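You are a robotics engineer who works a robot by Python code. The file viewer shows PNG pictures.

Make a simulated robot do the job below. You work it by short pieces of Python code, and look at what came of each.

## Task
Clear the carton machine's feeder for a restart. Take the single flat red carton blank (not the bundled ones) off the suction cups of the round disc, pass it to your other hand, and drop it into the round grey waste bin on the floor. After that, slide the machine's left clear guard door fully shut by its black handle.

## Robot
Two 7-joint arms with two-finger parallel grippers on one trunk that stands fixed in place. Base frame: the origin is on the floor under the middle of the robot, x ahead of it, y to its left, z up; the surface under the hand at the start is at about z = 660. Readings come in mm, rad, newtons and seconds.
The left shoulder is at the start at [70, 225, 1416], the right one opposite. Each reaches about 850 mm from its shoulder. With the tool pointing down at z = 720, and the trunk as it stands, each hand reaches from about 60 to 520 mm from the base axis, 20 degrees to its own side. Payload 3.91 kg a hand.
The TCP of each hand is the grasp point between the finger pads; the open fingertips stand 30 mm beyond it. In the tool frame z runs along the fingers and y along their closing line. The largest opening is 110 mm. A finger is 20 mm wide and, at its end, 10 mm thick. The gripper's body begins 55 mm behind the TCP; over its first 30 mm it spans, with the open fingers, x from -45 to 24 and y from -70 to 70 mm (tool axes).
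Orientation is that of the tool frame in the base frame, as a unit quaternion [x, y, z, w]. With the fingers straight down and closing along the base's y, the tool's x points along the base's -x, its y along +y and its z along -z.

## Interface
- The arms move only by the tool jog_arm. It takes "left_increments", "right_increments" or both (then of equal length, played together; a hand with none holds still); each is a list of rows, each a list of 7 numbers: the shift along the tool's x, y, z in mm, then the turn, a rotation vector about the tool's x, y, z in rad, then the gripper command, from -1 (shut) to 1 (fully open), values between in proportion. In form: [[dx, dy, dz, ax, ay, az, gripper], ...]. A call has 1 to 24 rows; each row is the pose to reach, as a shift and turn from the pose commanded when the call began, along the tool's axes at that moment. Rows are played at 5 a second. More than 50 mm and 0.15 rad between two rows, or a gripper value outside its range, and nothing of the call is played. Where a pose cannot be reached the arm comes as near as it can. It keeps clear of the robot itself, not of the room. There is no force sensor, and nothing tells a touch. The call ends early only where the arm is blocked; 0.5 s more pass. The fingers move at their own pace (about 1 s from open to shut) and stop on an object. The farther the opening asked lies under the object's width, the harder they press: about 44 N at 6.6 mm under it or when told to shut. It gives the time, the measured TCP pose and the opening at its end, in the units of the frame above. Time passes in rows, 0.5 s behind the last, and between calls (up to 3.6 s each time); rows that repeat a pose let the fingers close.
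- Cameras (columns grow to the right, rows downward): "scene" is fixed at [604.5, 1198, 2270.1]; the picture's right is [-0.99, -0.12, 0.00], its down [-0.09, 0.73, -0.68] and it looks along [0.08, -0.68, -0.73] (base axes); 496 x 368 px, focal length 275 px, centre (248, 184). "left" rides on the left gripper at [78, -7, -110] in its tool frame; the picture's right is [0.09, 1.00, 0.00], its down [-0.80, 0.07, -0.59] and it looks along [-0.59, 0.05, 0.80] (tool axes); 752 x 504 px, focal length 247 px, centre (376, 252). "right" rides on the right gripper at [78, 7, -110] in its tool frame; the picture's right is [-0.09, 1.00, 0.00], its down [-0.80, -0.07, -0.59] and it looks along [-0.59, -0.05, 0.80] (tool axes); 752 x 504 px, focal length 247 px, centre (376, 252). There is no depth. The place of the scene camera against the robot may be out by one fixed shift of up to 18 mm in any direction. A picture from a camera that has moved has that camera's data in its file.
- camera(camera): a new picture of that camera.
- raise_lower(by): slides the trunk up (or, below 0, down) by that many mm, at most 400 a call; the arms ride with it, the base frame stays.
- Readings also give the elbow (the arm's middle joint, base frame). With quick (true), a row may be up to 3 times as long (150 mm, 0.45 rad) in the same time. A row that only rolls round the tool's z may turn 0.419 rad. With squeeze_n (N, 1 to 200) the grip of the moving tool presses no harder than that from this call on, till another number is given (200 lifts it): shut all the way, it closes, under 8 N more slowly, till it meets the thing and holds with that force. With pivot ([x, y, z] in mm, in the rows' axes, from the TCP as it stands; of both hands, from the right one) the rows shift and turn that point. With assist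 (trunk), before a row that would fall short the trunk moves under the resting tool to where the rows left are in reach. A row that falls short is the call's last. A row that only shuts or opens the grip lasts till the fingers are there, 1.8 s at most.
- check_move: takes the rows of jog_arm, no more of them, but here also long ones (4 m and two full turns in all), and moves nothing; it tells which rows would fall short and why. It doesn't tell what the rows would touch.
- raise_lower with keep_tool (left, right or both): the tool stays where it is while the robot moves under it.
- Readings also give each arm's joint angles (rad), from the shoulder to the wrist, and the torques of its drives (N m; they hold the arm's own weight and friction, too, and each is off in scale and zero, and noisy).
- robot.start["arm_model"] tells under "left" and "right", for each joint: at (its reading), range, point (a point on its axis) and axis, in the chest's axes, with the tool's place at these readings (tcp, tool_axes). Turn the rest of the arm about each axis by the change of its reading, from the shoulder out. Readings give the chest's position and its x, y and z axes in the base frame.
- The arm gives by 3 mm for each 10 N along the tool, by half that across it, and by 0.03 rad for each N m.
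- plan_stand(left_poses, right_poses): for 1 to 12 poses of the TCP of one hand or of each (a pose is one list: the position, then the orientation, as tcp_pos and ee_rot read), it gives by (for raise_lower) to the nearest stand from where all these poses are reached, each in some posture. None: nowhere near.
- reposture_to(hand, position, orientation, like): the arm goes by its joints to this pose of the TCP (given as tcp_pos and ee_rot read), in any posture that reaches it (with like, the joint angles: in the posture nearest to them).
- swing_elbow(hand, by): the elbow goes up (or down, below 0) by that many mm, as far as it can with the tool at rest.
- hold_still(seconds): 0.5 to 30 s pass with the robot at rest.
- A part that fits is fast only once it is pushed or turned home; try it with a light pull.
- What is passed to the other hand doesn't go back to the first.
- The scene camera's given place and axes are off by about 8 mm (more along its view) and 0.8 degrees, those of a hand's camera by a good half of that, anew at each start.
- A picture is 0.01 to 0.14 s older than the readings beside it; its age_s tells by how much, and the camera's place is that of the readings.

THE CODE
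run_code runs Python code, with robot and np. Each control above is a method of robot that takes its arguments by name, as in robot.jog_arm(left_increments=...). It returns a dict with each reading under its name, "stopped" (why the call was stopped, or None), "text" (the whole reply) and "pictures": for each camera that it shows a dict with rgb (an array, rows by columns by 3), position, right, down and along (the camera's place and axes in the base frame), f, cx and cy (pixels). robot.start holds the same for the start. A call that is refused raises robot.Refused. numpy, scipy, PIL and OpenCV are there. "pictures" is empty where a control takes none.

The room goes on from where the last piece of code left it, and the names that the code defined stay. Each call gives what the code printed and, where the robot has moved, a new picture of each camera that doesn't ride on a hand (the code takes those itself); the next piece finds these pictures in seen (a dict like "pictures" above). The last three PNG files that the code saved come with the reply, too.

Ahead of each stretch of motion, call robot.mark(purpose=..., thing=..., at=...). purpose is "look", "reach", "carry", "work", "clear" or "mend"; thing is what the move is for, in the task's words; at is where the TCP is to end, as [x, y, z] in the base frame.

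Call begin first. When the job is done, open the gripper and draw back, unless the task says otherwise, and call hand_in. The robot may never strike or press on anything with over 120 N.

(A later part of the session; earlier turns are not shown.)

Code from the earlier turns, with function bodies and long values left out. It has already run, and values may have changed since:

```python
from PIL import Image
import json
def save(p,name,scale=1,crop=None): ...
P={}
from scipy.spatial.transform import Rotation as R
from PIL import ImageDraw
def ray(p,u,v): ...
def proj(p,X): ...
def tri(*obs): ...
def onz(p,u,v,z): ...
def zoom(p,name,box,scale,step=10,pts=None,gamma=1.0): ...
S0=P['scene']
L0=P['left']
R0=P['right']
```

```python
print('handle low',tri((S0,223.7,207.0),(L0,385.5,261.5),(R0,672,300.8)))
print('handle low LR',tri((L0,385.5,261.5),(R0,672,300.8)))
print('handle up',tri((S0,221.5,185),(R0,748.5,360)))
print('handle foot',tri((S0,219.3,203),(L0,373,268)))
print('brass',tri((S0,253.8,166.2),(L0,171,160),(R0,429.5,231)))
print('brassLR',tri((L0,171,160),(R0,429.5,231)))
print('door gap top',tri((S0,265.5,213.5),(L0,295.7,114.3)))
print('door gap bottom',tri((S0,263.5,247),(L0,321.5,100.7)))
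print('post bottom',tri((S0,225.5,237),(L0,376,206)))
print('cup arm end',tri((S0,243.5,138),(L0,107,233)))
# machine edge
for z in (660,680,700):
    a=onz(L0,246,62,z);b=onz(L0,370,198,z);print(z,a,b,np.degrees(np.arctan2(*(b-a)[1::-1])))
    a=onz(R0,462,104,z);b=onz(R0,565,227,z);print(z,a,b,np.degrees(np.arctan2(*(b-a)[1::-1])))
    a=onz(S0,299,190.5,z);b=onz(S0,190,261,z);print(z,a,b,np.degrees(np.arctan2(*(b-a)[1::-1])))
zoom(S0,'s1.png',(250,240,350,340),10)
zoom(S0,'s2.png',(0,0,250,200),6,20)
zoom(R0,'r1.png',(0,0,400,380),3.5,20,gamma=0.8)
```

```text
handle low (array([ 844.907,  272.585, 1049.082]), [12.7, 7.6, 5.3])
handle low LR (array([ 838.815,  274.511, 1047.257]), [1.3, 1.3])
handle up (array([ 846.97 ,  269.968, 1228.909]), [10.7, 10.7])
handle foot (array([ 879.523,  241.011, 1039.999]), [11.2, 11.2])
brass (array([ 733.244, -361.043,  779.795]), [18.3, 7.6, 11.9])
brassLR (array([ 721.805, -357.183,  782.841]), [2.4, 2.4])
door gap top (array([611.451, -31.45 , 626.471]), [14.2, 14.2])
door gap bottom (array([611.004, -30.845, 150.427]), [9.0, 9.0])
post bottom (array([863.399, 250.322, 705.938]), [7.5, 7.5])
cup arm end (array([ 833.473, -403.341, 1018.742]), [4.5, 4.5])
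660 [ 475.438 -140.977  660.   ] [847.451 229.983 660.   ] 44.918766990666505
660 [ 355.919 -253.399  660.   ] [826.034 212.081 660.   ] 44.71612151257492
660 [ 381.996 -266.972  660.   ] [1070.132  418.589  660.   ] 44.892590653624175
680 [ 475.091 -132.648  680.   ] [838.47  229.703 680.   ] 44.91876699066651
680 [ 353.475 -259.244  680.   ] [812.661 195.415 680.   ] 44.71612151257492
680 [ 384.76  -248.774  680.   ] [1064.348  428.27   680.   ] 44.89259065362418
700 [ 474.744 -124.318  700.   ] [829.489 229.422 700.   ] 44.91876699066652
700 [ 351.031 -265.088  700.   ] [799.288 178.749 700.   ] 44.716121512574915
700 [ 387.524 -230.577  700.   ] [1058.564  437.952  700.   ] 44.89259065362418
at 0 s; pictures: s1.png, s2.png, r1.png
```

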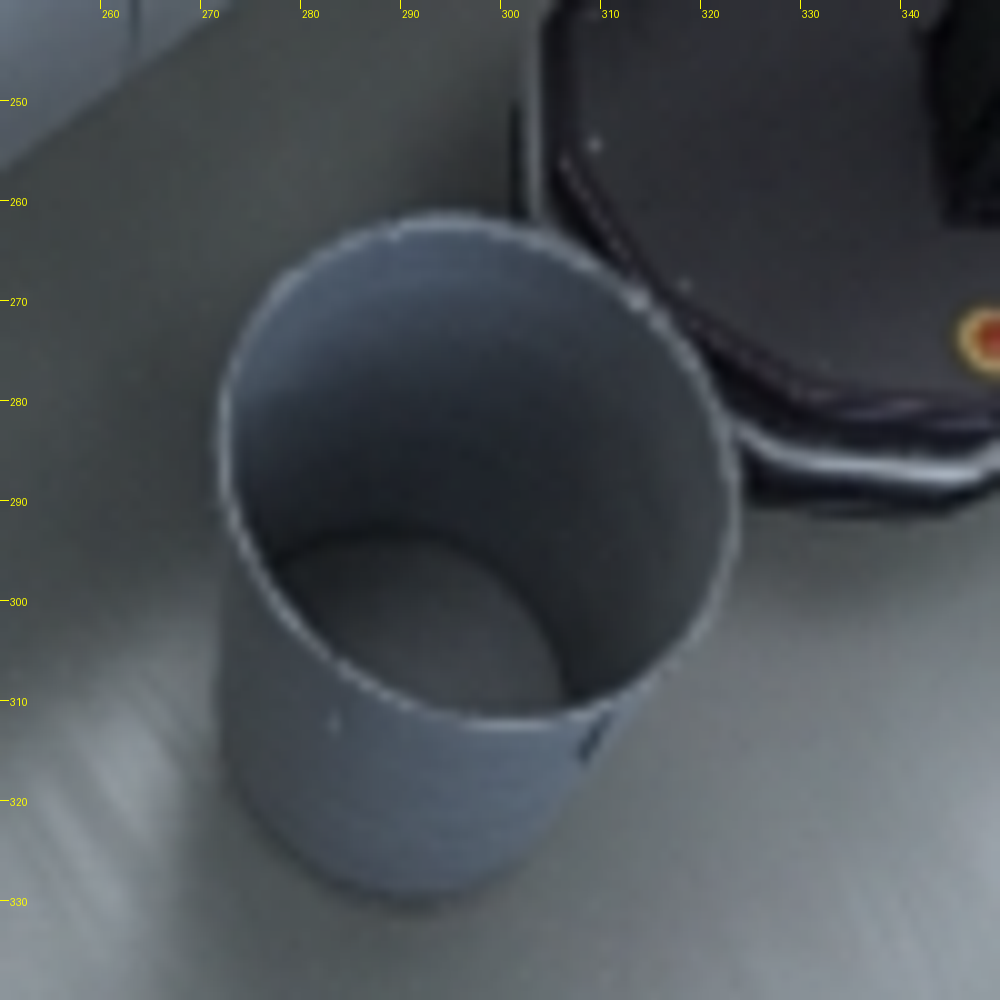

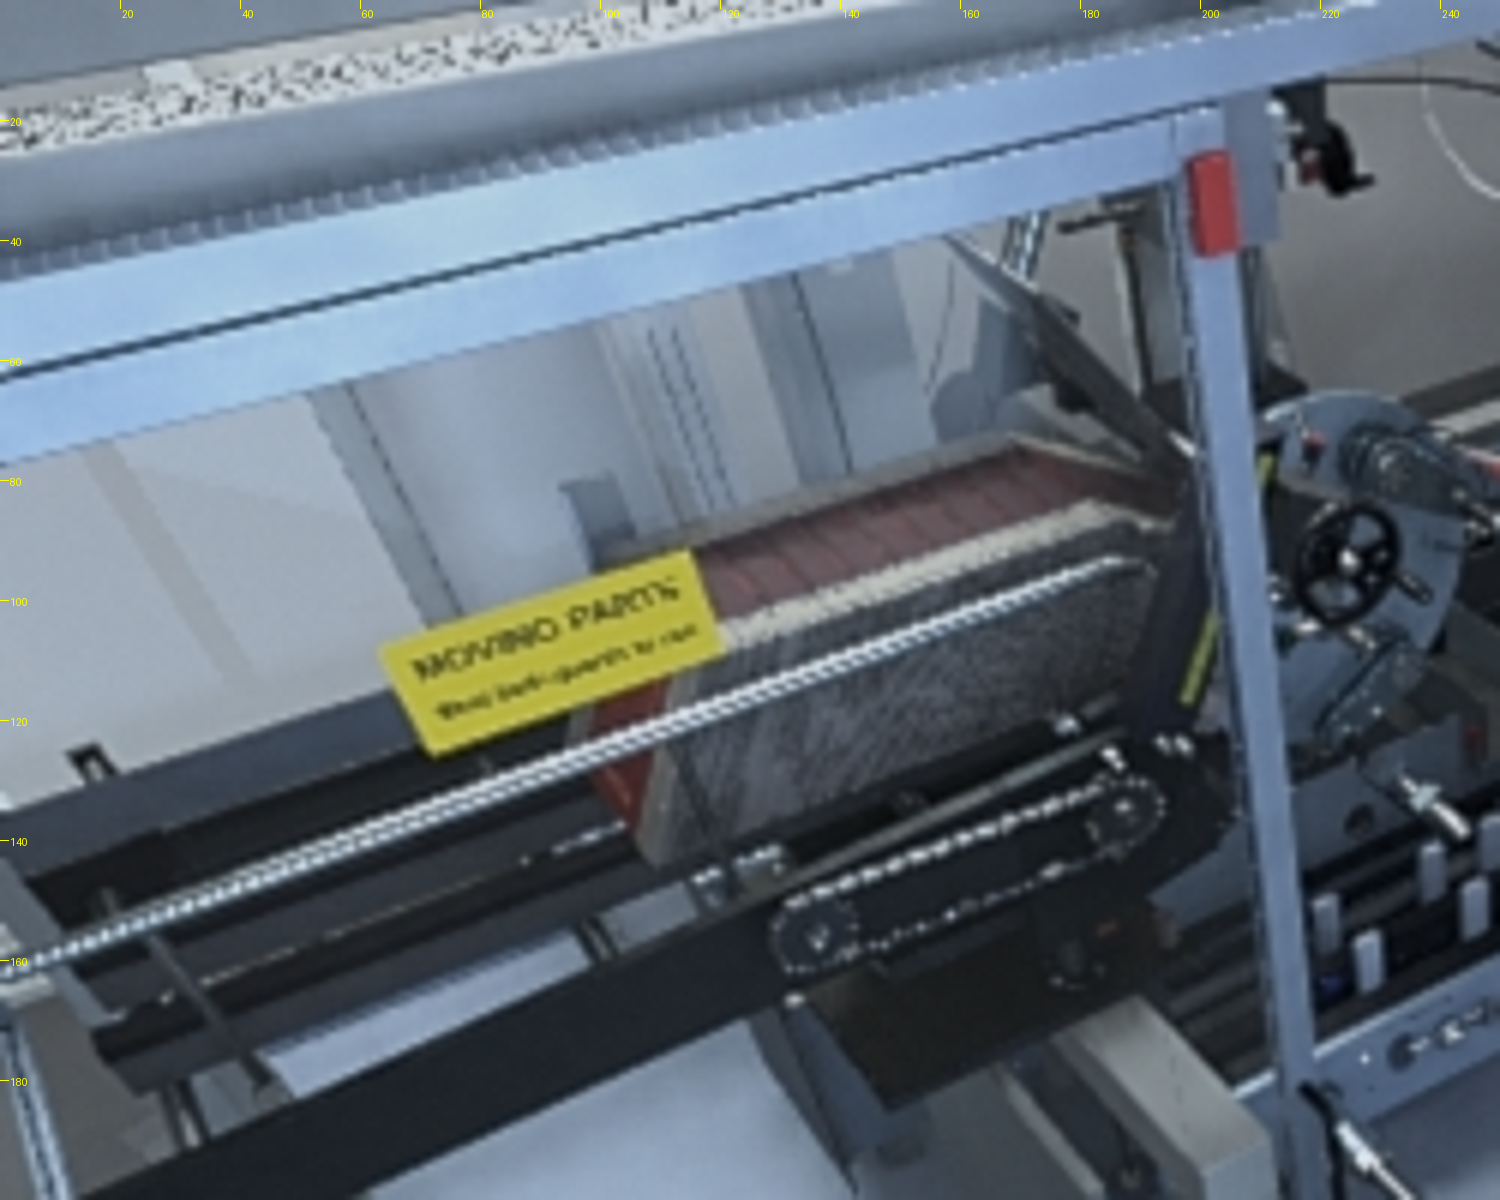

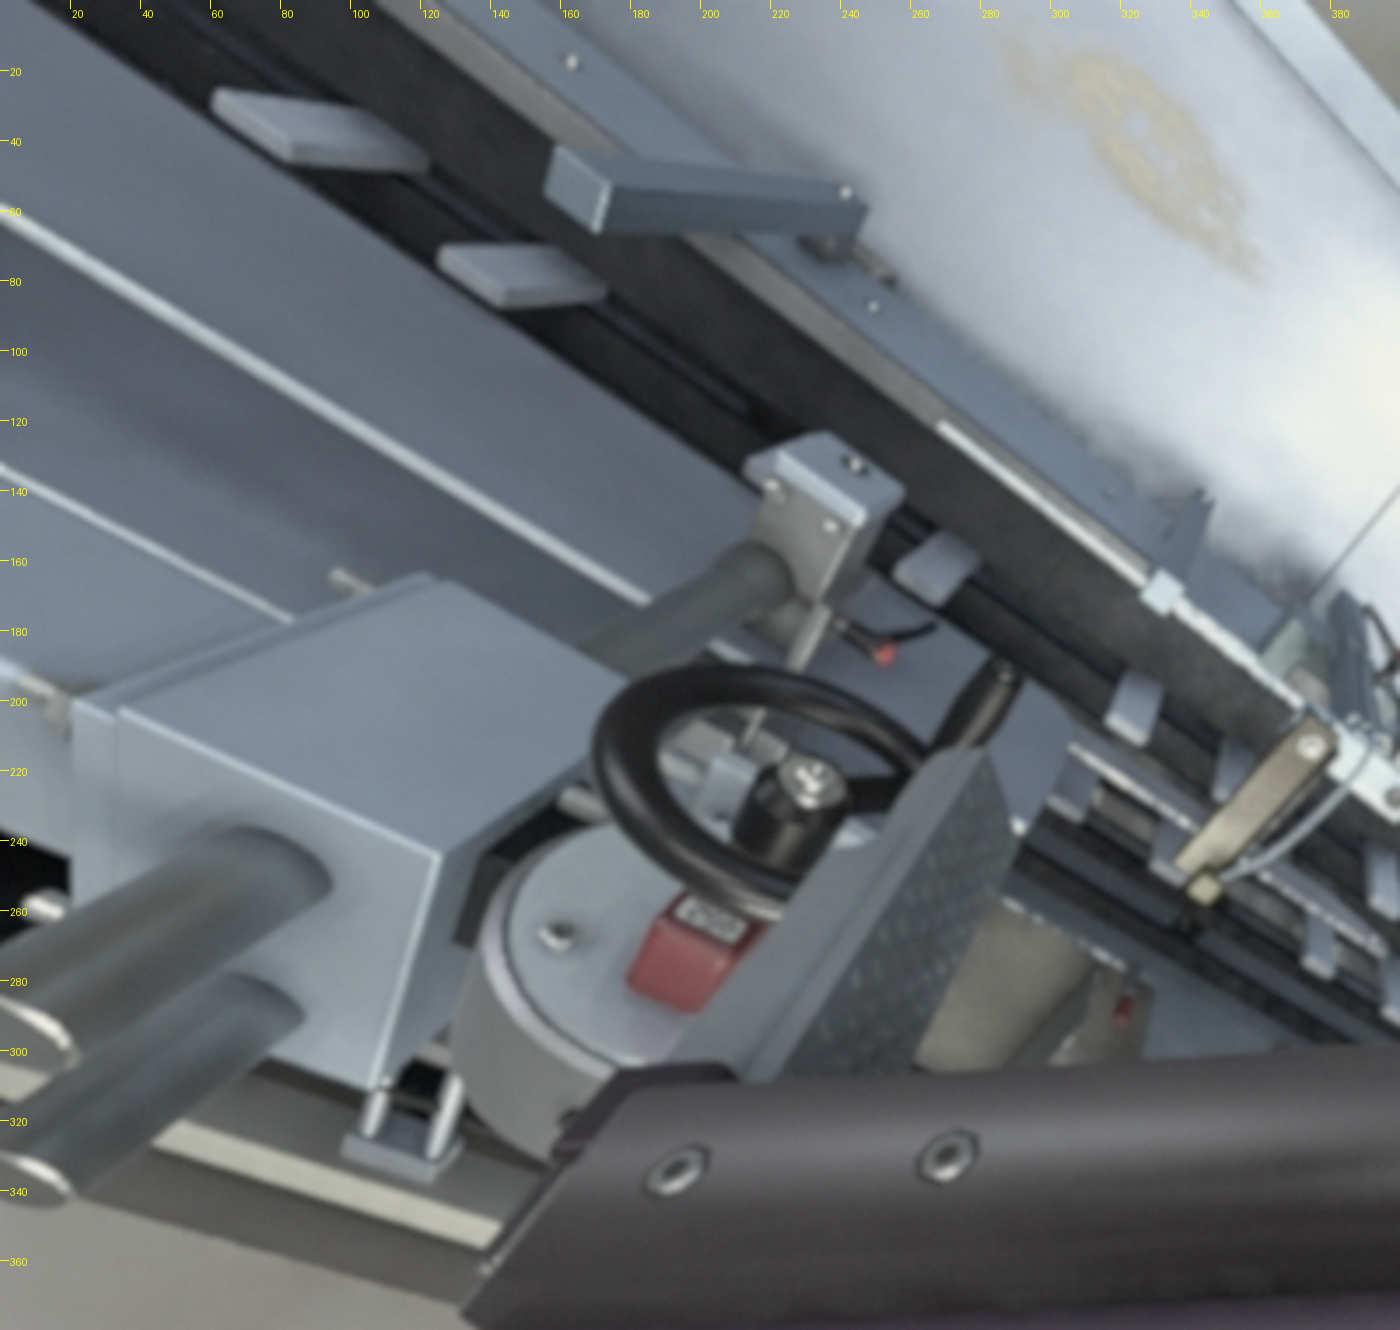

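```python
from scipy.optimize import least_squares
th=np.radians(44.85)
EA=np.array([np.cos(th),np.sin(th),0]);EN=np.array([np.sin(th),-np.cos(th),0]);EZ=np.array([0,0,1.])
def M(X): X=np.array(X,float);return np.array([X@EA,X@EN,X[2]])
def B(a,n,z): return a*EA+n*EN+z*EZ
def onn(p,u,v,n):
    o,d=ray(p,u,v);return o+d*(n-o@EN)/(d@EN)
# bin rim
rimS=[(272.3,283),(275,273),(281,266.5),(295,261.8),(307,265),(316,272),(322,282),(323.6,291),(320,302),(312,309.5),(301,312.2),(290,310),(280,303),(274.5,294)]
rimR=[(590.5,103),(594,119),(603,126),(617,127.5),(640,121),(670,101),(695,68),(707,35),(702,15),(685,7),(655,13),(625,33),(602,65)]
rimL=[(389.5,40),(394,63),(407,83),(420,91.5),(435,94),(455,90),(473,76),(487,55),(496,25)]
def fitc(p,pts,z):
    Q=np.array([onz(p,u,v,z)[:2] for u,v in pts])
    s=least_squares(lambda c:np.hypot(*(Q-c[:2]).T)-c[2],[*Q.mean(0),150]);return s.x,np.abs(s.fun).max()
for z in (450,500,550,600):
    print(z,fitc(S0,rimS,z),fitc(R0,rimR,z),fitc(L0,rimL,z))
for nm,uv in dict(redL=(202,33),redR=(357.5,0),railtop=(200,18),leftend=(94,323),post=(225.5,237),rdoorA=(385,104),rdoorA2=(429,0),rdoorB=(417,109),rdoorB2=(474,0)).items():
    print(nm,M(onn(S0,*uv,440)))
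for uv in [(243,75),(257,77.5),(280,91),(261,87)]:
    print(uv,[M(onn(S0,*uv,n)).round() for n in (750,850,950,1050,1150)])
zoom(S0,'s1.png',(235,62,290,102),24,5)
```

```text
450 (array([365.392, 403.497, 170.57 ]), np.float64(2.0260503020523686)) (array([345.299, 436.904, 170.34 ]), np.float64(5.5222593257660435)) (array([344.477, 424.944, 172.   ]), np.float64(1.8502645508271485))
500 (array([371.96 , 425.323, 165.884]), np.float64(1.9703926375781577)) (array([340.884, 392.911, 162.382]), np.float64(5.264282146117466)) (array([349.89 , 415.284, 163.975]), np.float64(1.7639407390363147))
550 (array([378.529, 447.148, 161.198]), np.float64(1.9147349723230604)) (array([336.47 , 348.919, 154.425]), np.float64(5.006304971865831)) (array([355.304, 405.625, 155.951]), np.float64(1.6776169288428093))
600 (array([385.097, 468.974, 156.512]), np.float64(1.8590773106335519)) (array([332.055, 304.926, 146.467]), np.float64(4.748327796611136)) (array([360.717, 395.965, 147.926]), np.float64(1.59129311706684))
redL [ 793.015  440.    1946.489]
redR [ -38.034  440.    1917.957]
railtop [ 794.101  440.    1990.453]
leftend [1640.936  440.     692.869]
post [789.776 440.    705.062]
rdoorA [-759.49   440.    1116.022]
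rdoorA2 [-780.592  440.    1809.938]
rdoorB [-1510.321   440.      785.059]
rdoorB2 [-1537.399   440.     1699.847]
(243, 75) [array([ 396.,  750., 1572.]), array([ 321.,  850., 1512.]), array([ 246.,  950., 1453.]), array([ 171., 1050., 1393.]), array([  96., 1150., 1334.])]
(257, 77.5) [array([ 295.,  750., 1528.]), array([ 212.,  850., 1464.]), array([ 129.,  950., 1401.]), array([  45., 1050., 1338.]), array([ -38., 1150., 1274.])]
(280, 91) [array([ 100.,  750., 1379.]), array([  -0.,  850., 1303.]), array([-101.,  950., 1227.]), array([-201., 1050., 1151.]), array([-301., 1150., 1075.])]
(261, 87) [array([ 262.,  750., 1459.]), array([ 176.,  850., 1390.]), array([  90.,  950., 1321.]), array([   4., 1050., 1251.]), array([ -82., 1150., 1182.])]
at 0 s; pictures: s1.png
```

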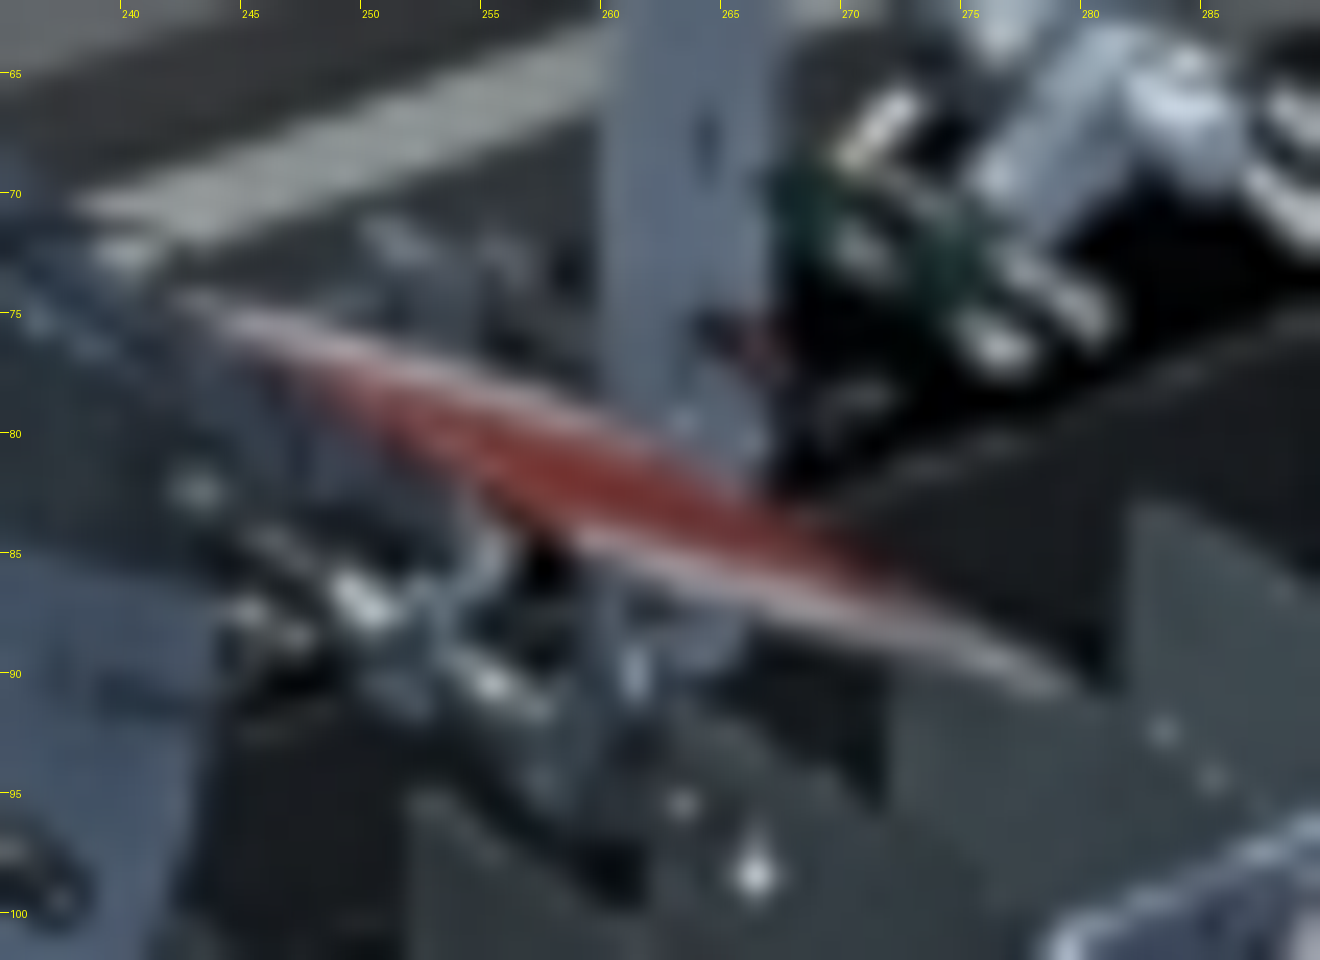

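```python
from scipy.spatial.transform import Slerp
from scipy.interpolate import CubicSpline, PchipInterpolator
AM=robot.start['arm_model']
ST=dict(robot.start)
def fk(hand,q,chest=None):
    m=AM[hand]; Rm=np.eye(3); t=np.zeros(3); pts=[];axs=[]
    for i in range(7):
        p=np.array(m['point'][i]);ax=np.array(m['axis'][i]);ax=ax/np.linalg.norm(ax)
        pts.append(Rm@p+t);axs.append(Rm@ax)
        Ri=R.from_rotvec(ax*(q[i]-m['at'][i])).as_matrix()
        t=Rm@(p-Ri@p)+t; Rm=Rm@Ri
    tcp=Rm@np.array(m['tcp'])+t; Rt=Rm@np.array(m['tool_axes']).T
    c=np.array(ST['chest position'] if chest is None else chest,float); C=np.array(ST['chest axes']).T
    return C@tcp+c, C@Rt, np.array([C@p+c for p in pts])
def ik(hand,pos,Rt,q0,chest=None,w=2.0):
    rg=np.array(AM[hand]['range']);q0=np.clip(np.array(q0,float),rg[:,0]+1e-3,rg[:,1]-1e-3)
    def f(q):
        p,r,_=fk(hand,q,chest)
        return np.r_[p-pos,300*R.from_matrix(r@Rt.T).as_rotvec(),w*(q-q0)]
    s=least_squares(f,q0,bounds=(rg[:,0],rg[:,1]))
    return s.x,np.linalg.norm(s.fun[:6])
for h in ('left','right'):
    p,r,pts=fk(h,ST[h+'_joint angles']);print(h,p,ST[h+'_tcp_pos'],pts[3],ST[h+'_elbow'])
CMD={h:[np.array(ST[h+'_tcp_pos'],float),R.from_quat(ST[h+'_ee_rot']),1.0] for h in ('left','right')}
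def frame(z,y):
    z=np.array(z,float);z/=np.linalg.norm(z);y=np.array(y,float);y=y-z*(y@z);y/=np.linalg.norm(y)
    return R.from_matrix(np.c_[np.cross(y,z),y,z])
def campose(hand,pos,rot):
    s=-1 if hand=='left' else 1
    Rm=rot.as_matrix()
    return dict(position=pos+Rm@np.array([78,7*s,-110.]),right=Rm@np.array([-0.087*s,0.996,0]),down=Rm@np.array([-0.801,-0.07*s,-0.594]),along=Rm@np.array([-0.592,-0.051*s,0.804]),f=246.8,cx=376,cy=252)
def path(hand,wps,n=None,vmax=40,wmax=0.12,ease=True,start=None):
    """wps: list of (pos,rot,grip); smooth path from the commanded pose"""
    W=[tuple(start or CMD[hand])]+list(wps)
    Ps=np.array([w[0] for w in W],float);Rs=[w[1] for w in W];G=[w[2] for w in W]
    d=[max(np.linalg.norm(Ps[i+1]-Ps[i])/vmax,(Rs[i].inv()*Rs[i+1]).magnitude()/wmax,1e-3) for i in range(len(W)-1)]
    s=np.r_[0,np.cumsum(d)]
    from scipy.spatial.transform import RotationSpline
    fp=PchipInterpolator(s,Ps) if len(W)>2 else (lambda t:Ps[0]+(Ps[1]-Ps[0])*t/s[-1])
    fr=Slerp(s,R.concatenate(Rs))
    if n is None: n=int(np.ceil(s[-1]))+(2 if ease else 0)
    k=np.arange(1,n+1)
    if ease and n>=3:
        v=np.ones(n);v[0]=v[-1]=0.4
        if n>=6: v[1]=v[-2]=0.8
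        t=np.cumsum(v)/v.sum()*s[-1]
    else: t=k/n*s[-1]
    t=np.minimum(t,s[-1])
    return [(np.array(fp(x)),fr(x),float(np.interp(x,s,G))) for x in t]
def rows(hand,poses):
    p0,r0,_=CMD[hand]
    return [[*map(float,r0.inv().apply(p-p0)),*map(float,(r0.inv()*r).as_rotvec()),float(np.clip(g,-1,1))] for p,r,g in poses]
def check(left=None,right=None):
    kw={}
    if left: kw['left_increments']=rows('left',left)
    if right: kw['right_increments']=rows('right',right)
    r=robot.check_move(**kw);print(r['text']);return r
def show(r):
    for h in ('left','right'):
        print(h,'tcp',r[h+'_tcp_pos'],'M',M(r[h+'_tcp_pos']).round(1),'gap',r[h+'_finger_gap'],'q',r[h+'_joint angles'],'elbow',r[h+'_elbow'],'err',(np.array(r[h+'_tcp_pos'])-CMD[h][0]).round(1),round((R.from_quat(r[h+'_ee_rot']).inv()*CMD[h][1]).magnitude(),3))
        print('   torques',r[h+'_joint torques'])
    print('stopped',r['stopped'],'clock',r['clock'],'chest',r['chest position'])
def go(left=None,right=None,**kw):
    global ST
    if left: kw['left_increments']=rows('left',left)
    if right: kw['right_increments']=rows('right',right)
    r=robot.jog_arm(**kw);ST=r
    if left: CMD['left']=list(left[-1])
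    if right: CMD['right']=list(right[-1])
    show(r)
    if r['stopped']: print(r['text'])
    return r
def simq(hand,poses,q=None,chest=None,every=1):
    q=ST[hand+'_joint angles'] if q is None else q
    for i,(p,r,g) in enumerate(poses):
        q,e=ik(hand,p,r.as_matrix(),q,chest)
        if i%every==0 or i==len(poses)-1: print(i,p.round(),q.round(2),round(e,1),'elbow',fk(hand,q,chest)[2][3].round())
    return q
tilt=np.radians(27);Nb=-np.sin(tilt)*EA+np.cos(tilt)*EZ
Rg=frame(EN,-Nb)
pre=B(100,680,1360)
pp=path('right',[(pre,Rg,0.3)])
simq('right',pp,every=2)
cor=[B(200,840,1410),B(-10,840,1300),B(-10,1100,1300),B(200,1100,1410)]
for i,(p,r,g) in enumerate(pp):
    c=campose('right',p,r);print(i,M(c['position']).round(),[proj(c,X).round() for X in cor])
check(right=pp)
```

```text
left [ 533.836  224.802 1413.482] [539.9, 223.9, 1411.6] [ 244.589  307.529 1646.045] [244.1, 308.8, 1648.5]
right [ 321.584 -509.882 1414.232] [328.1, -510.7, 1411.6] [ 209.786 -216.717 1681.971] [211.7, -217.2, 1681.6]
0 [ 334. -508. 1410.] [ 2.64 -0.12  1.8   1.79  1.14  0.98  2.91] 0.0 elbow [ 216. -208. 1678.]
2 [ 362. -496. 1404.] [ 2.58 -0.29  1.79  1.93  1.05  0.76  2.83] 0.0 elbow [ 228. -157. 1662.]
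4 [ 393. -482. 1397.] [ 2.76 -0.4   2.06  2.08  0.65  0.58  2.69] 0.0 elbow [ 184. -124. 1675.]
6 [ 424. -468. 1389.] [ 2.91 -0.4   2.37  2.19  0.28  0.35  2.63] 0.0 elbow [ 147. -121. 1687.]
8 [ 455. -454. 1382.] [ 2.92 -0.4   2.57  2.25  0.05  0.08  2.68] 2.6 elbow [ 147. -118. 1686.]
10 [ 486. -440. 1375.] [ 2.78 -0.4   2.57  2.25 -0.01 -0.21  2.73] 31.4 elbow [ 183. -118. 1673.]
12 [ 516. -427. 1368.] [ 2.61 -0.4   2.57  2.21 -0.13 -0.49  2.83] 57.2 elbow [ 226. -118. 1649.]
14 [ 544. -414. 1361.] [ 2.41 -0.4   2.57  2.11 -0.35 -0.68  3.  ] 76.8 elbow [ 269. -118. 1614.]
15 [ 550. -412. 1360.] [ 2.39 -0.4   2.57  2.09 -0.38 -0.7   3.  ] 81.1 elbow [ 273. -118. 1610.]
0 [-171.  532. 1518.] [array([432., 455.]), array([330., 337.]), array([260., 390.]), array([335., 479.])]
1 [-158.  528. 1510.] [array([424., 441.]), array([329., 320.]), array([262., 366.]), array([331., 454.])]
2 [-142.  524. 1499.] [array([416., 425.]), array([329., 300.]), array([266., 338.]), array([328., 426.])]
3 [-126.  521. 1486.] [array([409., 408.]), array([330., 280.]), array([271., 312.]), array([326., 399.])]
4 [-111.  519. 1473.] [array([403., 393.]), array([331., 261.]), array([276., 288.]), array([326., 375.])]
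5 [ -95.  518. 1459.] [array([398., 377.]), array([333., 241.]), array([282., 264.]), array([327., 352.])]
6 [ -80.  519. 1445.] [array([394., 362.]), array([335., 222.]), array([288., 242.]), array([329., 331.])]
7 [ -66.  520. 1430.] [array([391., 348.]), array([338., 202.]), array([296., 220.]), array([332., 311.])]
8 [ -51.  523. 1414.] [array([388., 333.]), array([341., 181.]), array([303., 197.]), array([337., 291.])]
9 [ -37.  527. 1399.] [array([386., 319.]), array([345., 158.]), array([312., 175.]), array([341., 272.])]
10 [ -23.  532. 1383.] [array([385., 305.]), array([349., 134.]), array([321., 152.]), array([347., 254.])]
11 [  -9.  539. 1367.] [array([384., 291.]), array([353., 108.]), array([331., 127.]), array([354., 236.])]
12 [   4.  547. 1351.] [array([384., 277.]), array([357.,  79.]), array([342., 101.]), array([361., 218.])]
13 [  18.  557. 1336.] [array([384., 263.]), array([361.,  44.]), array([354.,  73.]), array([369., 200.])]
14 [  28.  565. 1324.] [array([384., 252.]), array([365.,  12.]), array([365.,  47.]), array([377., 185.])]
15 [  34.  570. 1318.] [array([384., 246.]), array([366.,  -6.]), array([371.,  34.]), array([381., 178.])]
right hand would fall short: row 5, 6, 7, 8, 9, 10, 11, 12, 13, 14, 15, 16 (row 5: the arm would meet the robot's body; short by 18.0 mm and 0.105 rad; another posture of the arm reaches the last pose; with assist the robot looks for a place from which the rows are in reach)
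at 0 s; pictures: scene
```

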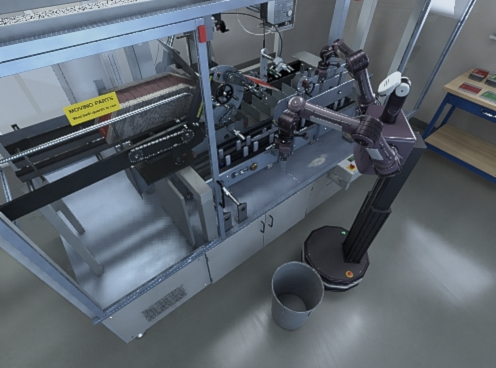

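```python
rng=np.random.default_rng(0)
def margin(hand,q):
    rg=np.array(AM[hand]['range']);return float(np.min(np.minimum(q-rg[:,0],rg[:,1]-q)))
def allik(hand,pos,rot,N=60,chest=None,pr=True):
    rg=np.array(AM[hand]['range']);out=[]
    for k in range(N):
        q,e=ik(hand,pos,rot.as_matrix(),rng.uniform(rg[:,0],rg[:,1]),chest,w=0.3)
        if e<1.5 and all(np.linalg.norm(q-o)>0.35 for o in out): out.append(q)
    out.sort(key=lambda q:q[0])
    if pr:
        for q in out: print('  ',q.round(2),'m',round(margin(hand,q),2),'elbow',fk(hand,q,chest)[2][3].round())
    return out
print('start');allik('right',CMD['right'][0],CMD['right'][1])
for s in (-1,1):
    for n in (700,850):
        print('y sign',s,'n',n);allik('right',B(100,n,1355),frame(EN,s*Nb))
```

```text
start
   [ 0.16  2.57 -0.3   1.72 -1.35  0.96  1.59] m 0.0 elbow [  47. -393. 1664.]
   [ 2.58 -0.08  1.72  1.73  1.3   0.98  3.  ] m 0.0 elbow [ 232. -220. 1669.]
   [ 2.97 -0.02  2.14  1.85  0.43  1.18  2.55] m 0.0 elbow [ 132. -236. 1710.]
y sign -1 n 700
   [-1.13  1.85  0.97  2.07 -0.27 -1.53  0.95] m 0.02 elbow [ 162. -509. 1448.]
   [-1.02  2.02  0.54  2.01  1.05 -1.56 -0.01] m 0.13 elbow [ 198. -491. 1474.]
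   [-0.98  1.88  0.71  2.08  0.2  -1.53  0.61] m 0.17 elbow [ 164. -507. 1461.]
   [ 0.32  0.06 -0.02  2.02  0.98 -0.55 -1.67] m 0.46 elbow [ 182. -243. 1138.]
   [ 0.34  0.38 -0.24  1.99  1.21 -0.71 -1.5 ] m 0.25 elbow [ 181. -333. 1159.]
   [ 0.36 -0.25  0.18  2.05  0.75 -0.43 -1.85] m 0.15 elbow [ 190. -154. 1150.]
   [ 0.41  0.61 -0.43  1.97  1.37 -0.84 -1.39] m 0.09 elbow [ 186. -390. 1194.]
   [ 1.53  1.22 -1.5   2.   -1.18 -1.57  1.61] m 0.29 elbow [ 192. -500. 1413.]
   [ 1.75  1.28 -1.79  2.04 -0.77 -1.54  1.31] m 0.47 elbow [ 174. -507. 1431.]
   [ 1.94  1.3  -2.07  2.07 -0.41 -1.53  1.05] m 0.44 elbow [ 164. -509. 1443.]
   [ 2.1   1.29 -2.31  2.08 -0.06 -1.53  0.8 ] m 0.26 elbow [ 161. -509. 1454.]
   [ 2.16  1.19 -2.57  2.05  0.72 -1.54  0.24] m 0.0 elbow [ 180. -499. 1470.]
y sign -1 n 850
   [-1.15  2.02  0.89  1.55 -0.12 -1.14  0.92] m 0.0 elbow [ 205. -489. 1463.]
   [-0.94  2.17  0.59  1.53 -0.39 -1.1   1.35] m 0.22 elbow [ 223. -467. 1509.]
   [-0.82  2.57  0.19  1.49 -0.7  -0.9   2.05] m 0.0 elbow [ 268. -385. 1574.]
   [ 0.56  0.47 -0.08  1.49  0.7  -0.66 -1.06] m 0.76 elbow [ 229. -359. 1200.]
   [ 0.59  0.7  -0.32  1.49  0.73 -0.8  -0.78] m 0.74 elbow [ 214. -413. 1232.]
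   [ 0.6   0.2   0.17  1.51  0.62 -0.51 -1.35] m 0.6 elbow [ 251. -289. 1185.]
   [ 0.65  0.87 -0.54  1.49  0.7  -0.9  -0.54] m 0.77 elbow [ 205. -448. 1267.]
   [ 0.77  1.01 -0.76  1.5   0.63 -0.99 -0.31] m 0.84 elbow [ 199. -471. 1303.]
   [ 0.81 -0.22  0.66  1.53  0.36 -0.32 -1.85] m 0.18 elbow [ 293. -172. 1223.]
   [ 0.97  1.12 -1.05  1.52  0.51 -1.06 -0.05] m 0.95 elbow [ 196. -487. 1341.]
   [ 1.02 -0.4   1.01  1.54  0.17 -0.26 -2.14] m 0.0 elbow [ 316. -123. 1278.]
   [ 1.48  1.2  -1.67  1.54  0.24 -1.13  0.41] m 0.88 elbow [ 195. -498. 1403.]
   [ 1.83 -0.4   2.15  1.53 -0.37 -0.32 -2.94] m 0.0 elbow [ 345. -123. 1479.]
   [ 1.94  1.14 -2.19  1.55 -0.07 -1.14  0.85] m 0.37 elbow [ 203. -491. 1456.]
   [ 2.09 -0.17  2.57  1.51 -0.57 -0.45  2.98] m 0.0 elbow [ 336. -185. 1550.]
   [ 2.21  0.96 -2.57  1.53 -0.41 -1.09  1.37] m 0.0 elbow [ 224. -465. 1511.]
y sign 1 n 700
   [-1.06  1.85  0.86  2.08 -0.11 -1.53 -2.31] m 0.09 elbow [ 161. -509. 1453.]
   [-1.05  2.09  0.51  1.98  1.31 -1.58  2.95] m 0.06 elbow [ 214. -481. 1479.]
   [ 0.32  0.07 -0.03  2.02  0.99 -0.56  1.48] m 0.47 elbow [ 182. -247. 1138.]
   [ 0.33  0.31 -0.19  2.    1.16 -0.67  1.6 ] m 0.3 elbow [ 181. -314. 1152.]
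   [ 0.4  -0.4   0.29  2.06  0.62 -0.38  1.21] m 0.0 elbow [ 196. -113. 1168.]
   [ 0.48  0.73 -0.58  1.95  1.47 -0.93  1.81] m 0.0 elbow [ 191. -418. 1221.]
   [ 1.36  1.15 -1.28  1.95 -1.47 -1.61 -1.33] m 0.0 elbow [ 207. -492. 1393.]
   [ 1.51  1.21 -1.47  1.99 -1.22 -1.57 -1.49] m 0.24 elbow [ 194. -498. 1411.]
   [ 1.73  1.27 -1.77  2.04 -0.81 -1.54 -1.8 ] m 0.46 elbow [ 175. -506. 1429.]
   [ 1.88  1.29 -1.98  2.06 -0.53 -1.53 -2.  ] m 0.45 elbow [ 167. -509. 1439.]
   [ 2.04  1.29 -2.21  2.08 -0.22 -1.53 -2.23] m 0.36 elbow [ 161. -509. 1449.]
   [ 2.16  1.19 -2.57  2.05  0.71 -1.54 -2.9 ] m 0.0 elbow [ 180. -499. 1470.]
   [ 2.17  1.24 -2.49  2.07  0.36 -1.53 -2.65] m 0.07 elbow [ 167. -505. 1464.]
y sign 1 n 850
   [-1.05  2.06  0.76  1.54 -0.22 -1.13 -2.07] m 0.1 elbow [ 211. -483. 1480.]
   [-0.86  2.3   0.43  1.52 -0.54 -1.04 -1.52] m 0.26 elbow [ 238. -443. 1537.]
   [-0.82  2.57  0.19  1.49 -0.7  -0.9  -1.09] m 0.0 elbow [ 268. -385. 1574.]
   [ 0.57  0.38 -0.    1.5   0.68 -0.61  1.99] m 0.78 elbow [ 236. -338. 1192.]
   [ 0.6   0.19  0.19  1.51  0.61 -0.5   1.77] m 0.59 elbow [ 252. -284. 1185.]
   [ 0.64  0.84 -0.5   1.49  0.71 -0.88  2.56] m 0.45 elbow [ 207. -442. 1260.]
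   [ 0.68 -0.02  0.4   1.52  0.5  -0.4   1.54] m 0.39 elbow [ 272. -228. 1194.]
   [ 0.89 -0.3   0.8   1.54  0.28 -0.29  1.17] m 0.1 elbow [ 303. -150. 1243.]
   [ 0.89  1.09 -0.95  1.51  0.56 -1.03  3.  ] m 0.0 elbow [ 196. -483. 1328.]
   [ 1.16  1.17 -1.3   1.53  0.41 -1.09 -3.  ] m 0.0 elbow [ 194. -494. 1368.]
   [ 1.83 -0.4   2.15  1.53 -0.37 -0.32  0.2 ] m 0.0 elbow [ 345. -123. 1479.]
   [ 1.9   1.15 -2.15  1.55 -0.04 -1.14 -2.33] m 0.42 elbow [ 202. -493. 1450.]
   [ 2.09 -0.17  2.57  1.51 -0.57 -0.45 -0.16] m 0.0 elbow [ 336. -185. 1550.]
   [ 2.14  1.04 -2.46  1.54 -0.29 -1.12 -1.95] m 0.11 elbow [ 215. -477. 1492.]
at 0 s; pictures: none, as the robot has not moved
```

```python
for nm,o in dict(hub=((S0,310.5,89.5),(R0,231,222)),red=((S0,304.5,82.5),(R0,198,272)),rod1=((S0,310,68.3),(R0,3,295)),rod2=((S0,302.5,64.3),(R0,3,336)),sensor=((S0,273.3,120.7),(R0,344,254))).items():
    X,e=tri(*o);print(nm,X,M(X),e)
q0=np.array(ST['right_joint angles'])
for s,qq in ((1,[0.35,0.2,-0.1,2.0,1.0,-0.6,1.5]),(-1,[0.35,0.2,-0.1,2.0,1.0,-0.6,-1.6])):
  for (a,n,z) in ((80,700,1400),):
    q1,e=ik('right',B(a,n,z),frame(EN,s*Nb).as_matrix(),qq);print(q1,e)
    for t in np.linspace(0,1,9):
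        p,r,pts=fk('right',q0+(q1-q0)*t);print(round(t,2),'tcp',M(p).round(),'z',M(r[:,2]).round(2),'wrist',M(pts[5]).round(),'elbow',pts[3].round())
```

```text
hub [ 378.296 -681.544 1280.961] [-212.466  749.979 1280.961] [6.6, 6.6]
red [ 425.628 -731.884 1305.368] [-214.412  819.049 1305.368] [5.8, 5.8]
rod1 [ 391.764 -872.888 1354.649] [-337.864  895.132 1354.649] [0.6, 0.6]
rod2 [ 446.969 -927.106 1358.112] [-336.963  972.503 1358.112] [0.6, 0.6]
sensor [ 621.477 -620.71  1033.701] [   2.842  878.355 1033.701] [11.8, 11.8]
[ 0.407  0.18  -0.05   2.072  1.099 -0.704  1.392] 0.007745188634050569
0.0 tcp [-132.  588. 1414.] z [ 0.  0. -1.] wrist [-132.  588. 1604.] elbow [ 210. -217. 1682.]
0.12 tcp [-202.  602. 1375.] z [-0.15  0.05 -0.99] wrist [-173.  593. 1563.] elbow [ 275. -227. 1635.]
0.25 tcp [-275.  606. 1375.] z [-0.39  0.12 -0.91] wrist [-201.  583. 1549.] elbow [ 325. -237. 1573.]
0.38 tcp [-327.  610. 1416.] z [-0.65  0.21 -0.73] wrist [-205.  571. 1555.] elbow [ 357. -246. 1499.]
0.5 tcp [-336.  626. 1481.] z [-0.83  0.33 -0.45] wrist [-179.  563. 1567.] elbow [ 369. -254. 1419.]
0.62 tcp [-288.  656. 1543.] z [-0.85  0.51 -0.13] wrist [-126.  560. 1568.] elbow [ 358. -260. 1339.]
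0.75 tcp [-184.  693. 1565.] z [-0.68  0.72  0.12] wrist [ -55.  556. 1543.] elbow [ 325. -267. 1264.]
0.88 tcp [ -49.  717. 1519.] z [-0.36  0.92  0.18] wrist [  20.  543. 1485.] elbow [ 273. -272. 1200.]
1.0 tcp [  80.  700. 1400.] z [0. 1. 0.] wrist [  80.  510. 1400.] elbow [ 205. -278. 1153.]
[ 0.407  0.19  -0.056  2.071  1.106 -0.709 -1.745] 0.009135692411190674
0.0 tcp [-132.  588. 1414.] z [ 0.  0. -1.] wrist [-132.  588. 1604.] elbow [ 210. -217. 1682.]
0.12 tcp [-202.  602. 1375.] z [-0.15  0.05 -0.99] wrist [-173.  592. 1563.] elbow [ 275. -228. 1635.]
0.25 tcp [-276.  605. 1375.] z [-0.39  0.12 -0.91] wrist [-202.  583. 1549.] elbow [ 325. -238. 1573.]
0.38 tcp [-328.  610. 1416.] z [-0.65  0.21 -0.74] wrist [-206.  570. 1556.] elbow [ 357. -247. 1499.]
0.5 tcp [-338.  625. 1482.] z [-0.83  0.33 -0.45] wrist [-180.  562. 1568.] elbow [ 368. -255. 1419.]
0.62 tcp [-289.  655. 1544.] z [-0.85  0.51 -0.13] wrist [-127.  559. 1569.] elbow [ 357. -262. 1339.]
0.75 tcp [-185.  693. 1566.] z [-0.68  0.72  0.12] wrist [ -55.  556. 1544.] elbow [ 325. -269. 1264.]
0.88 tcp [ -49.  717. 1520.] z [-0.36  0.91  0.18] wrist [  19.  543. 1486.] elbow [ 273. -275. 1201.]
1.0 tcp [  80.  700. 1400.] z [0. 1. 0.] wrist [  80.  510. 1400.] elbow [ 204. -281. 1153.]
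at 0 s; pictures: none, as the robot has not moved
```

```python
def repost(hand,pos,rot,like):
    global ST
    r=robot.reposture_to(hand=hand,position=[float(x) for x in pos],orientation=[float(x) for x in rot.as_quat()],like=[float(x) for x in like]);ST=r
    CMD[hand][0]=np.array(pos,float);CMD[hand][1]=rot
    show(r);print(r['text'][-300:]);return r
def cam(c):
    return robot.camera(camera=c)['pictures'][c]
Rg=frame(EN,Nb)
pv=B(100,630,1355)+70*Nb
q1,e=ik('right',pv,Rg.as_matrix(),[0.35,0.2,-0.1,2.0,1.0,-0.6,1.5]);print(M(pv),q1,e)
robot.mark(purpose='reach',thing='single flat red carton blank',at=[float(x) for x in pv])
repost('right',pv,Rg,q1)
R1=cam('right');save(R1,'r.png',2)
S1=cam('scene');save(S1,'s.png',3)
```

```text
[  68.221  630.    1417.37 ] [ 0.396  0.039 -0.145  2.301  1.316 -0.625  1.038] 0.029200388313244008
Traceback (most recent call last):
  File "code9", line 13, in <module>
    repost('right',pv,Rg,q1)
    ~~~~~~^^^^^^^^^^^^^^^^^^
  File "code9", line 4, in repost
    r=robot.reposture_to(hand=hand,position=[float(x) for x in pos],orientation=[float(x) for x in rot.as_quat()],like=[float(x) for x in like]);ST=r
Refused: it found no way there; nothing moved
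at 0 s; pictures: scene
```

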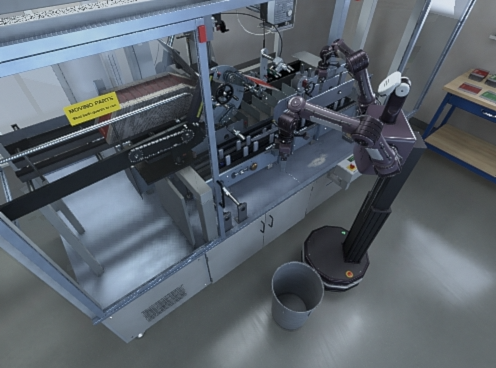

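```python
from scipy.optimize import minimize
def jpath(hand,qa,qb,N=13,chest=None):
    return [fk(hand,qa+(qb-qa)*t,chest) for t in np.linspace(0,1,N)]
def dev(hand,qa,qb,chest=None):
    J=jpath(hand,qa,qb,chest=chest);Pp=np.array([j[0] for j in J]);a,b=Pp[0],Pp[-1]
    t=np.clip((Pp-a)@(b-a)/((b-a)@(b-a)),0,1)
    return np.linalg.norm(Pp-(a+t[:,None]*(b-a)),axis=1).max(), min(a[2],b[2])-Pp[:,2].min(),J
q0=np.array(ST['right_joint angles'])
rgR=np.array(AM['right']['range'])
def cost(q):
    d,s,J=dev('right',q0,q)
    p,r,pts=J[-1]
    c=np.sum((p-pv)**2)/100**2+(R.from_matrix(r).inv()*Rg).magnitude()**2/0.5**2
    c+=max(0,d-150)**2/10**2+max(0,s-20)**2/5**2
    c+=max(0,pts[3][2]-1230)**2/20**2
    c+=sum(max(0,0.2-m)**2/0.05**2 for m in np.r_[q-rgR[:,0],rgR[:,1]-q])
    return c
s=minimize(cost,q1,method='BFGS',options=dict(maxiter=60));qv=s.x;print(qv,s.fun,dev('right',q0,qv)[:2])
for p,r,pts in dev('right',q0,qv)[2]: print('tcp',M(p).round(),'z',M(r[:,2]).round(2),'y',M(r[:,1]).round(2),'wrist',M(pts[5]).round(),'elbow',pts[3].round())
p,r,_=fk('right',qv);c=campose('right',p,R.from_matrix(r));print(M(c['position']),[proj(c,X).round() for X in cor])
```

```text
[ 0.574 -0.203 -0.107  2.049  1.267 -0.309  0.993] 0.3545205953184581 (np.float64(150.03602388298933), np.float64(20.500104618092337))
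tcp [-132.  588. 1414.] z [ 0.  0. -1.] y [ 0.71 -0.71 -0.  ] wrist [-132.  588. 1604.] elbow [ 210. -217. 1682.]
tcp [-172.  594. 1397.] z [-0.11  0.03 -0.99] y [ 0.68 -0.73 -0.1 ] wrist [-151.  589. 1586.] elbow [ 251. -214. 1655.]
tcp [-210.  598. 1394.] z [-0.24  0.07 -0.97] y [ 0.61 -0.76 -0.21] wrist [-164.  585. 1578.] elbow [ 288. -212. 1622.]
tcp [-242.  600. 1404.] z [-0.39  0.12 -0.91] y [ 0.5  -0.81 -0.32] wrist [-168.  578. 1577.] elbow [ 318. -208. 1584.]
tcp [-263.  604. 1425.] z [-0.54  0.17 -0.82] y [ 0.33 -0.85 -0.4 ] wrist [-160.  571. 1582.] elbow [ 342. -204. 1540.]
tcp [-269.  612. 1455.] z [-0.67  0.25 -0.7 ] y [ 0.12 -0.89 -0.43] wrist [-142.  565. 1587.] elbow [ 359. -200. 1494.]
tcp [-258.  623. 1487.] z [-0.77  0.34 -0.54] y [-0.12 -0.91 -0.39] wrist [-112.  559. 1590.] elbow [ 367. -196. 1445.]
tcp [-229.  637. 1515.] z [-0.81  0.44 -0.37] y [-0.36 -0.89 -0.27] wrist [ -74.  553. 1586.] elbow [ 367. -191. 1395.]
tcp [-181.  652. 1533.] z [-0.8   0.57 -0.21] y [-0.57 -0.82 -0.07] wrist [ -30.  545. 1574.] elbow [ 359. -185. 1345.]
tcp [-119.  666. 1537.] z [-0.71  0.7  -0.07] y [-0.7  -0.69  0.19] wrist [  17.  534. 1551.] elbow [ 342. -180. 1298.]
tcp [ -45.  673. 1522.] z [-0.57  0.82  0.02] y [-0.72 -0.51  0.46] wrist [  63.  517. 1519.] elbow [ 317. -174. 1253.]
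tcp [  33.  669. 1486.] z [-0.38  0.92  0.05] y [-0.64 -0.3   0.71] wrist [ 106.  494. 1478.] elbow [ 284. -168. 1214.]
tcp [ 110.  649. 1433.] z [-0.17  0.99  0.  ] y [-0.45 -0.08  0.89] wrist [ 141.  462. 1432.] elbow [ 245. -162. 1181.]
[ 193.277  551.503 1473.869] [array([282.,  53.]), array([333., 246.]), array([336., 169.]), array([310.,  33.])]
at 0 s; pictures: none, as the robot has not moved
```

```python
pv,Rv=fk('right',qv)[:2];Rv=R.from_matrix(Rv)
robot.mark(purpose='reach',thing='single flat red carton blank',at=[float(x) for x in pv])
repost('right',pv,Rv,qv)
R1=cam('right');save(R1,'r.png',2)
S1=cam('scene');save(S1,'s.png',3)
```

```text
Traceback (most recent call last):
  File "code11", line 4, in <module>
    repost('right',pv,Rv,qv)
    ~~~~~~^^^^^^^^^^^^^^^^^^
  File "code9", line 4, in repost
    r=robot.reposture_to(hand=hand,position=[float(x) for x in pos],orientation=[float(x) for x in rot.as_quat()],like=[float(x) for x in like]);ST=r
Refused: it found no way there; nothing moved
at 0 s; pictures: scene
```

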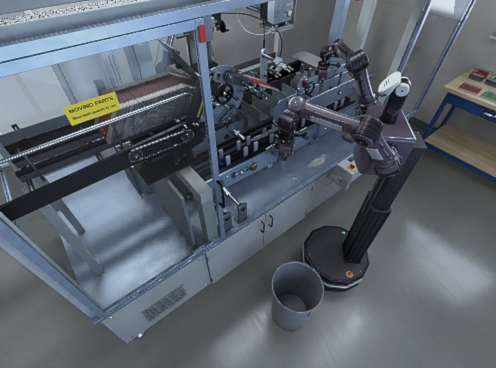

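```python
pv0=B(100,630,1355)+70*Nb
def mkcost(q2min,dmax,ez):
    def cost(q):
        d,s,J=dev('right',q0,q)
        p,r,pts=J[-1]
        c=np.sum((p-pv0)**2)/100**2+(R.from_matrix(r).inv()*Rg).magnitude()**2/0.5**2
        c+=max(0,d-dmax)**2/10**2+max(0,s-20)**2/5**2
        c+=max(0,pts[3][2]-ez)**2/20**2+max(0,q2min-q[1])**2/0.03**2
        c+=sum(max(0,0.2-m)**2/0.05**2 for m in np.r_[q-rgR[:,0],rgR[:,1]-q])
        return c
    return cost
C=[]
for q2min,dmax in ((0.1,170),(0.25,170),(0.4,170)):
    s=minimize(mkcost(q2min,dmax,1230),qv,method='BFGS',options=dict(maxiter=50));q=s.x;C.append(q)
    print(q,s.fun,dev('right',q0,q)[:2])
    for p,r,pts in dev('right',q0,q)[2][::2]: print('   tcp',M(p).round(),'z',M(r[:,2]).round(2),'y',M(r[:,1]).round(2),'wrist',M(pts[5]).round(),'elbow',pts[3].round())
# jog alternatives
for phi in (0,20,35):
  for s in (1,-1):
    D=-(np.cos(tilt)*EA+np.sin(tilt)*EZ);zz=np.cos(np.radians(phi))*EN+np.sin(np.radians(phi))*D
    Rr=frame(zz,s*Nb);g=B(70,850,1340)
    pp=path('right',[(g-110*zz,Rr,0),(g,Rr,0)],n=20);print(phi,s);check(right=pp)
```

```text
[ 0.558  0.086  0.199  2.151  1.287 -1.233  0.886] 2.534564525248615 (np.float64(179.48191021656197), np.float64(20.115427305369167))
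   tcp [-132.  588. 1414.] z [ 0.  0. -1.] y [ 0.71 -0.71 -0.  ] wrist [-132.  588. 1604.] elbow [ 210. -217. 1682.]
   tcp [-199.  618. 1365.] z [-0.14  0.15 -0.98] y [ 0.6  -0.77 -0.2 ] wrist [-173.  590. 1551.] elbow [ 289. -226. 1621.]
   tcp [-268.  640. 1371.] z [-0.38  0.34 -0.86] y [ 0.3  -0.83 -0.47] wrist [-195.  575. 1534.] elbow [ 344. -234. 1537.]
   tcp [-293.  666. 1424.] z [-0.58  0.56 -0.59] y [-0.24 -0.81 -0.53] wrist [-184.  560. 1537.] elbow [ 369. -241. 1440.]
   tcp [-238.  701. 1481.] z [-0.53  0.79 -0.29] y [-0.78 -0.59 -0.19] wrist [-137.  550. 1536.] elbow [ 359. -246. 1339.]
   tcp [-107.  725. 1477.] z [-0.21  0.97 -0.15] y [-0.9  -0.13  0.42] wrist [ -67.  541. 1506.] elbow [ 316. -251. 1247.]
   tcp [  47.  693. 1380.] z [ 0.23  0.92 -0.32] y [-0.41  0.39  0.83] wrist [   4.  519. 1441.] elbow [ 244. -255. 1173.]
[ 0.191  0.236 -0.037  1.344  1.276  0.695  2.396] 7.7143620374107496 (np.float64(179.26087230335514), np.float64(0.0))
   tcp [-132.  588. 1414.] z [ 0.  0. -1.] y [ 0.71 -0.71 -0.  ] wrist [-132.  588. 1604.] elbow [ 210. -217. 1682.]
   tcp [-232.  595. 1393.] z [-0.36 -0.11 -0.93] y [ 0.74 -0.63 -0.21] wrist [-164.  617. 1569.] elbow [ 301. -234. 1608.]
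   tcp [-297.  596. 1431.] z [-0.72 -0.22 -0.66] y [ 0.6  -0.66 -0.45] wrist [-160.  637. 1556.] elbow [ 356. -249. 1504.]
   tcp [-290.  618. 1492.] z [-0.95 -0.23 -0.2 ] y [ 0.3  -0.78 -0.55] wrist [-110.  662. 1530.] elbow [ 366. -262. 1387.]
   tcp [-209.  665. 1513.] z [-0.95 -0.08  0.32] y [-0.05 -0.92 -0.4 ] wrist [ -29.  681. 1453.] elbow [ 330. -274. 1275.]
   tcp [ -87.  706. 1441.] z [-0.67  0.22  0.71] y [-0.31 -0.95 -0.  ] wrist [  41.  665. 1307.] elbow [ 252. -284. 1185.]
   tcp [  11.  691. 1269.] z [-0.23  0.57  0.79] y [-0.34 -0.81  0.49] wrist [  54.  582. 1119.] elbow [ 144. -294. 1133.]
[0.753 0.38  0.549 0.425 1.267 1.527 2.747] 14.246956959001675 (np.float64(177.4856010157939), np.float64(0.0))
   tcp [-132.  588. 1414.] z [ 0.  0. -1.] y [ 0.71 -0.71 -0.  ] wrist [-132.  588. 1604.] elbow [ 210. -217. 1682.]
   tcp [-211.  621. 1422.] z [-0.38 -0.11 -0.92] y [ 0.7  -0.69 -0.21] wrist [-138.  642. 1596.] elbow [ 283. -241. 1627.]
   tcp [-259.  650. 1456.] z [-0.74 -0.24 -0.63] y [ 0.56 -0.73 -0.38] wrist [-118.  695. 1576.] elbow [ 335. -264. 1552.]
   tcp [-256.  689. 1491.] z [-0.94 -0.29 -0.16] y [ 0.33 -0.83 -0.44] wrist [ -76.  743. 1522.] elbow [ 359. -286. 1465.]
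   tcp [-205.  738. 1489.] z [-0.9  -0.2   0.38] y [ 0.08 -0.94 -0.32] wrist [ -33.  777. 1418.] elbow [ 356. -307. 1376.]
   tcp [-135.  783. 1419.] z [-0.6   0.03  0.8 ] y [-0.09 -1.   -0.02] wrist [ -21.  776. 1267.] elbow [ 324. -327. 1294.]
   tcp [ -89.  792. 1278.] z [-0.11  0.35  0.93] y [-0.09 -0.93  0.34] wrist [ -68.  725. 1102.] elbow [ 270. -346. 1227.]
0 1
right hand would fall short: row 4, 5, 6, 7, 8, 9, 10, 11, 12, 13, 14, 15, 16, 17, 18, 19, 20 (row 4: joint 1, 7 at its end (1 is at the shoulder); short by 9.0 mm and 0.157 rad; another posture of the arm reaches the last pose; with assist the robot looks for a place from which the rows are in reach)
0 -1
right hand would fall short: row 6, 7, 8, 9, 10, 11, 12, 13, 14, 15, 16, 17, 18, 19, 20 (row 6: the arm would meet the robot's body; short by 8.0 mm and 0.052 rad; another posture of the arm reaches the last pose; with assist the robot looks for a place from which the rows are in reach)
20 1
right hand would fall short: row 3, 4, 5, 6, 7, 8, 9, 10, 11, 12, 13, 14, 15, 16, 17, 18, 19, 20 (row 3: joint 1, 7 at its end (1 is at the shoulder); short by 5.0 mm and 0.07 rad; another posture of the arm reaches the last pose; with assist the robot looks for a place from which the rows are in reach)
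20 -1
right hand would fall short: row 8, 9, 10, 11, 12, 13, 14, 15, 16, 17, 18, 19, 20 (row 8: the arm would meet the robot's body; short by 8.0 mm and 0.035 rad; another posture of the arm reaches the last pose; with assist the robot looks for a place from which the rows are in reach)
35 1
right hand would fall short: row 11, 12, 13, 14, 15, 16, 17, 18, 19 (row 11: the arm would meet the robot's body; short by 17.0 mm and 0.175 rad; another posture of the arm reaches the last pose; with assist the robot looks for a place from which the rows are in reach)
35 -1
right hand would fall short: row 8, 9, 10, 11, 12, 13, 14, 15, 16, 17, 18, 19, 20 (row 8: the arm would meet the robot's body; short by 11.0 mm and 0.052 rad; another posture of the arm reaches the last pose; with assist the robot looks for a place from which the rows are in reach)
at 0 s; pictures: scene
```

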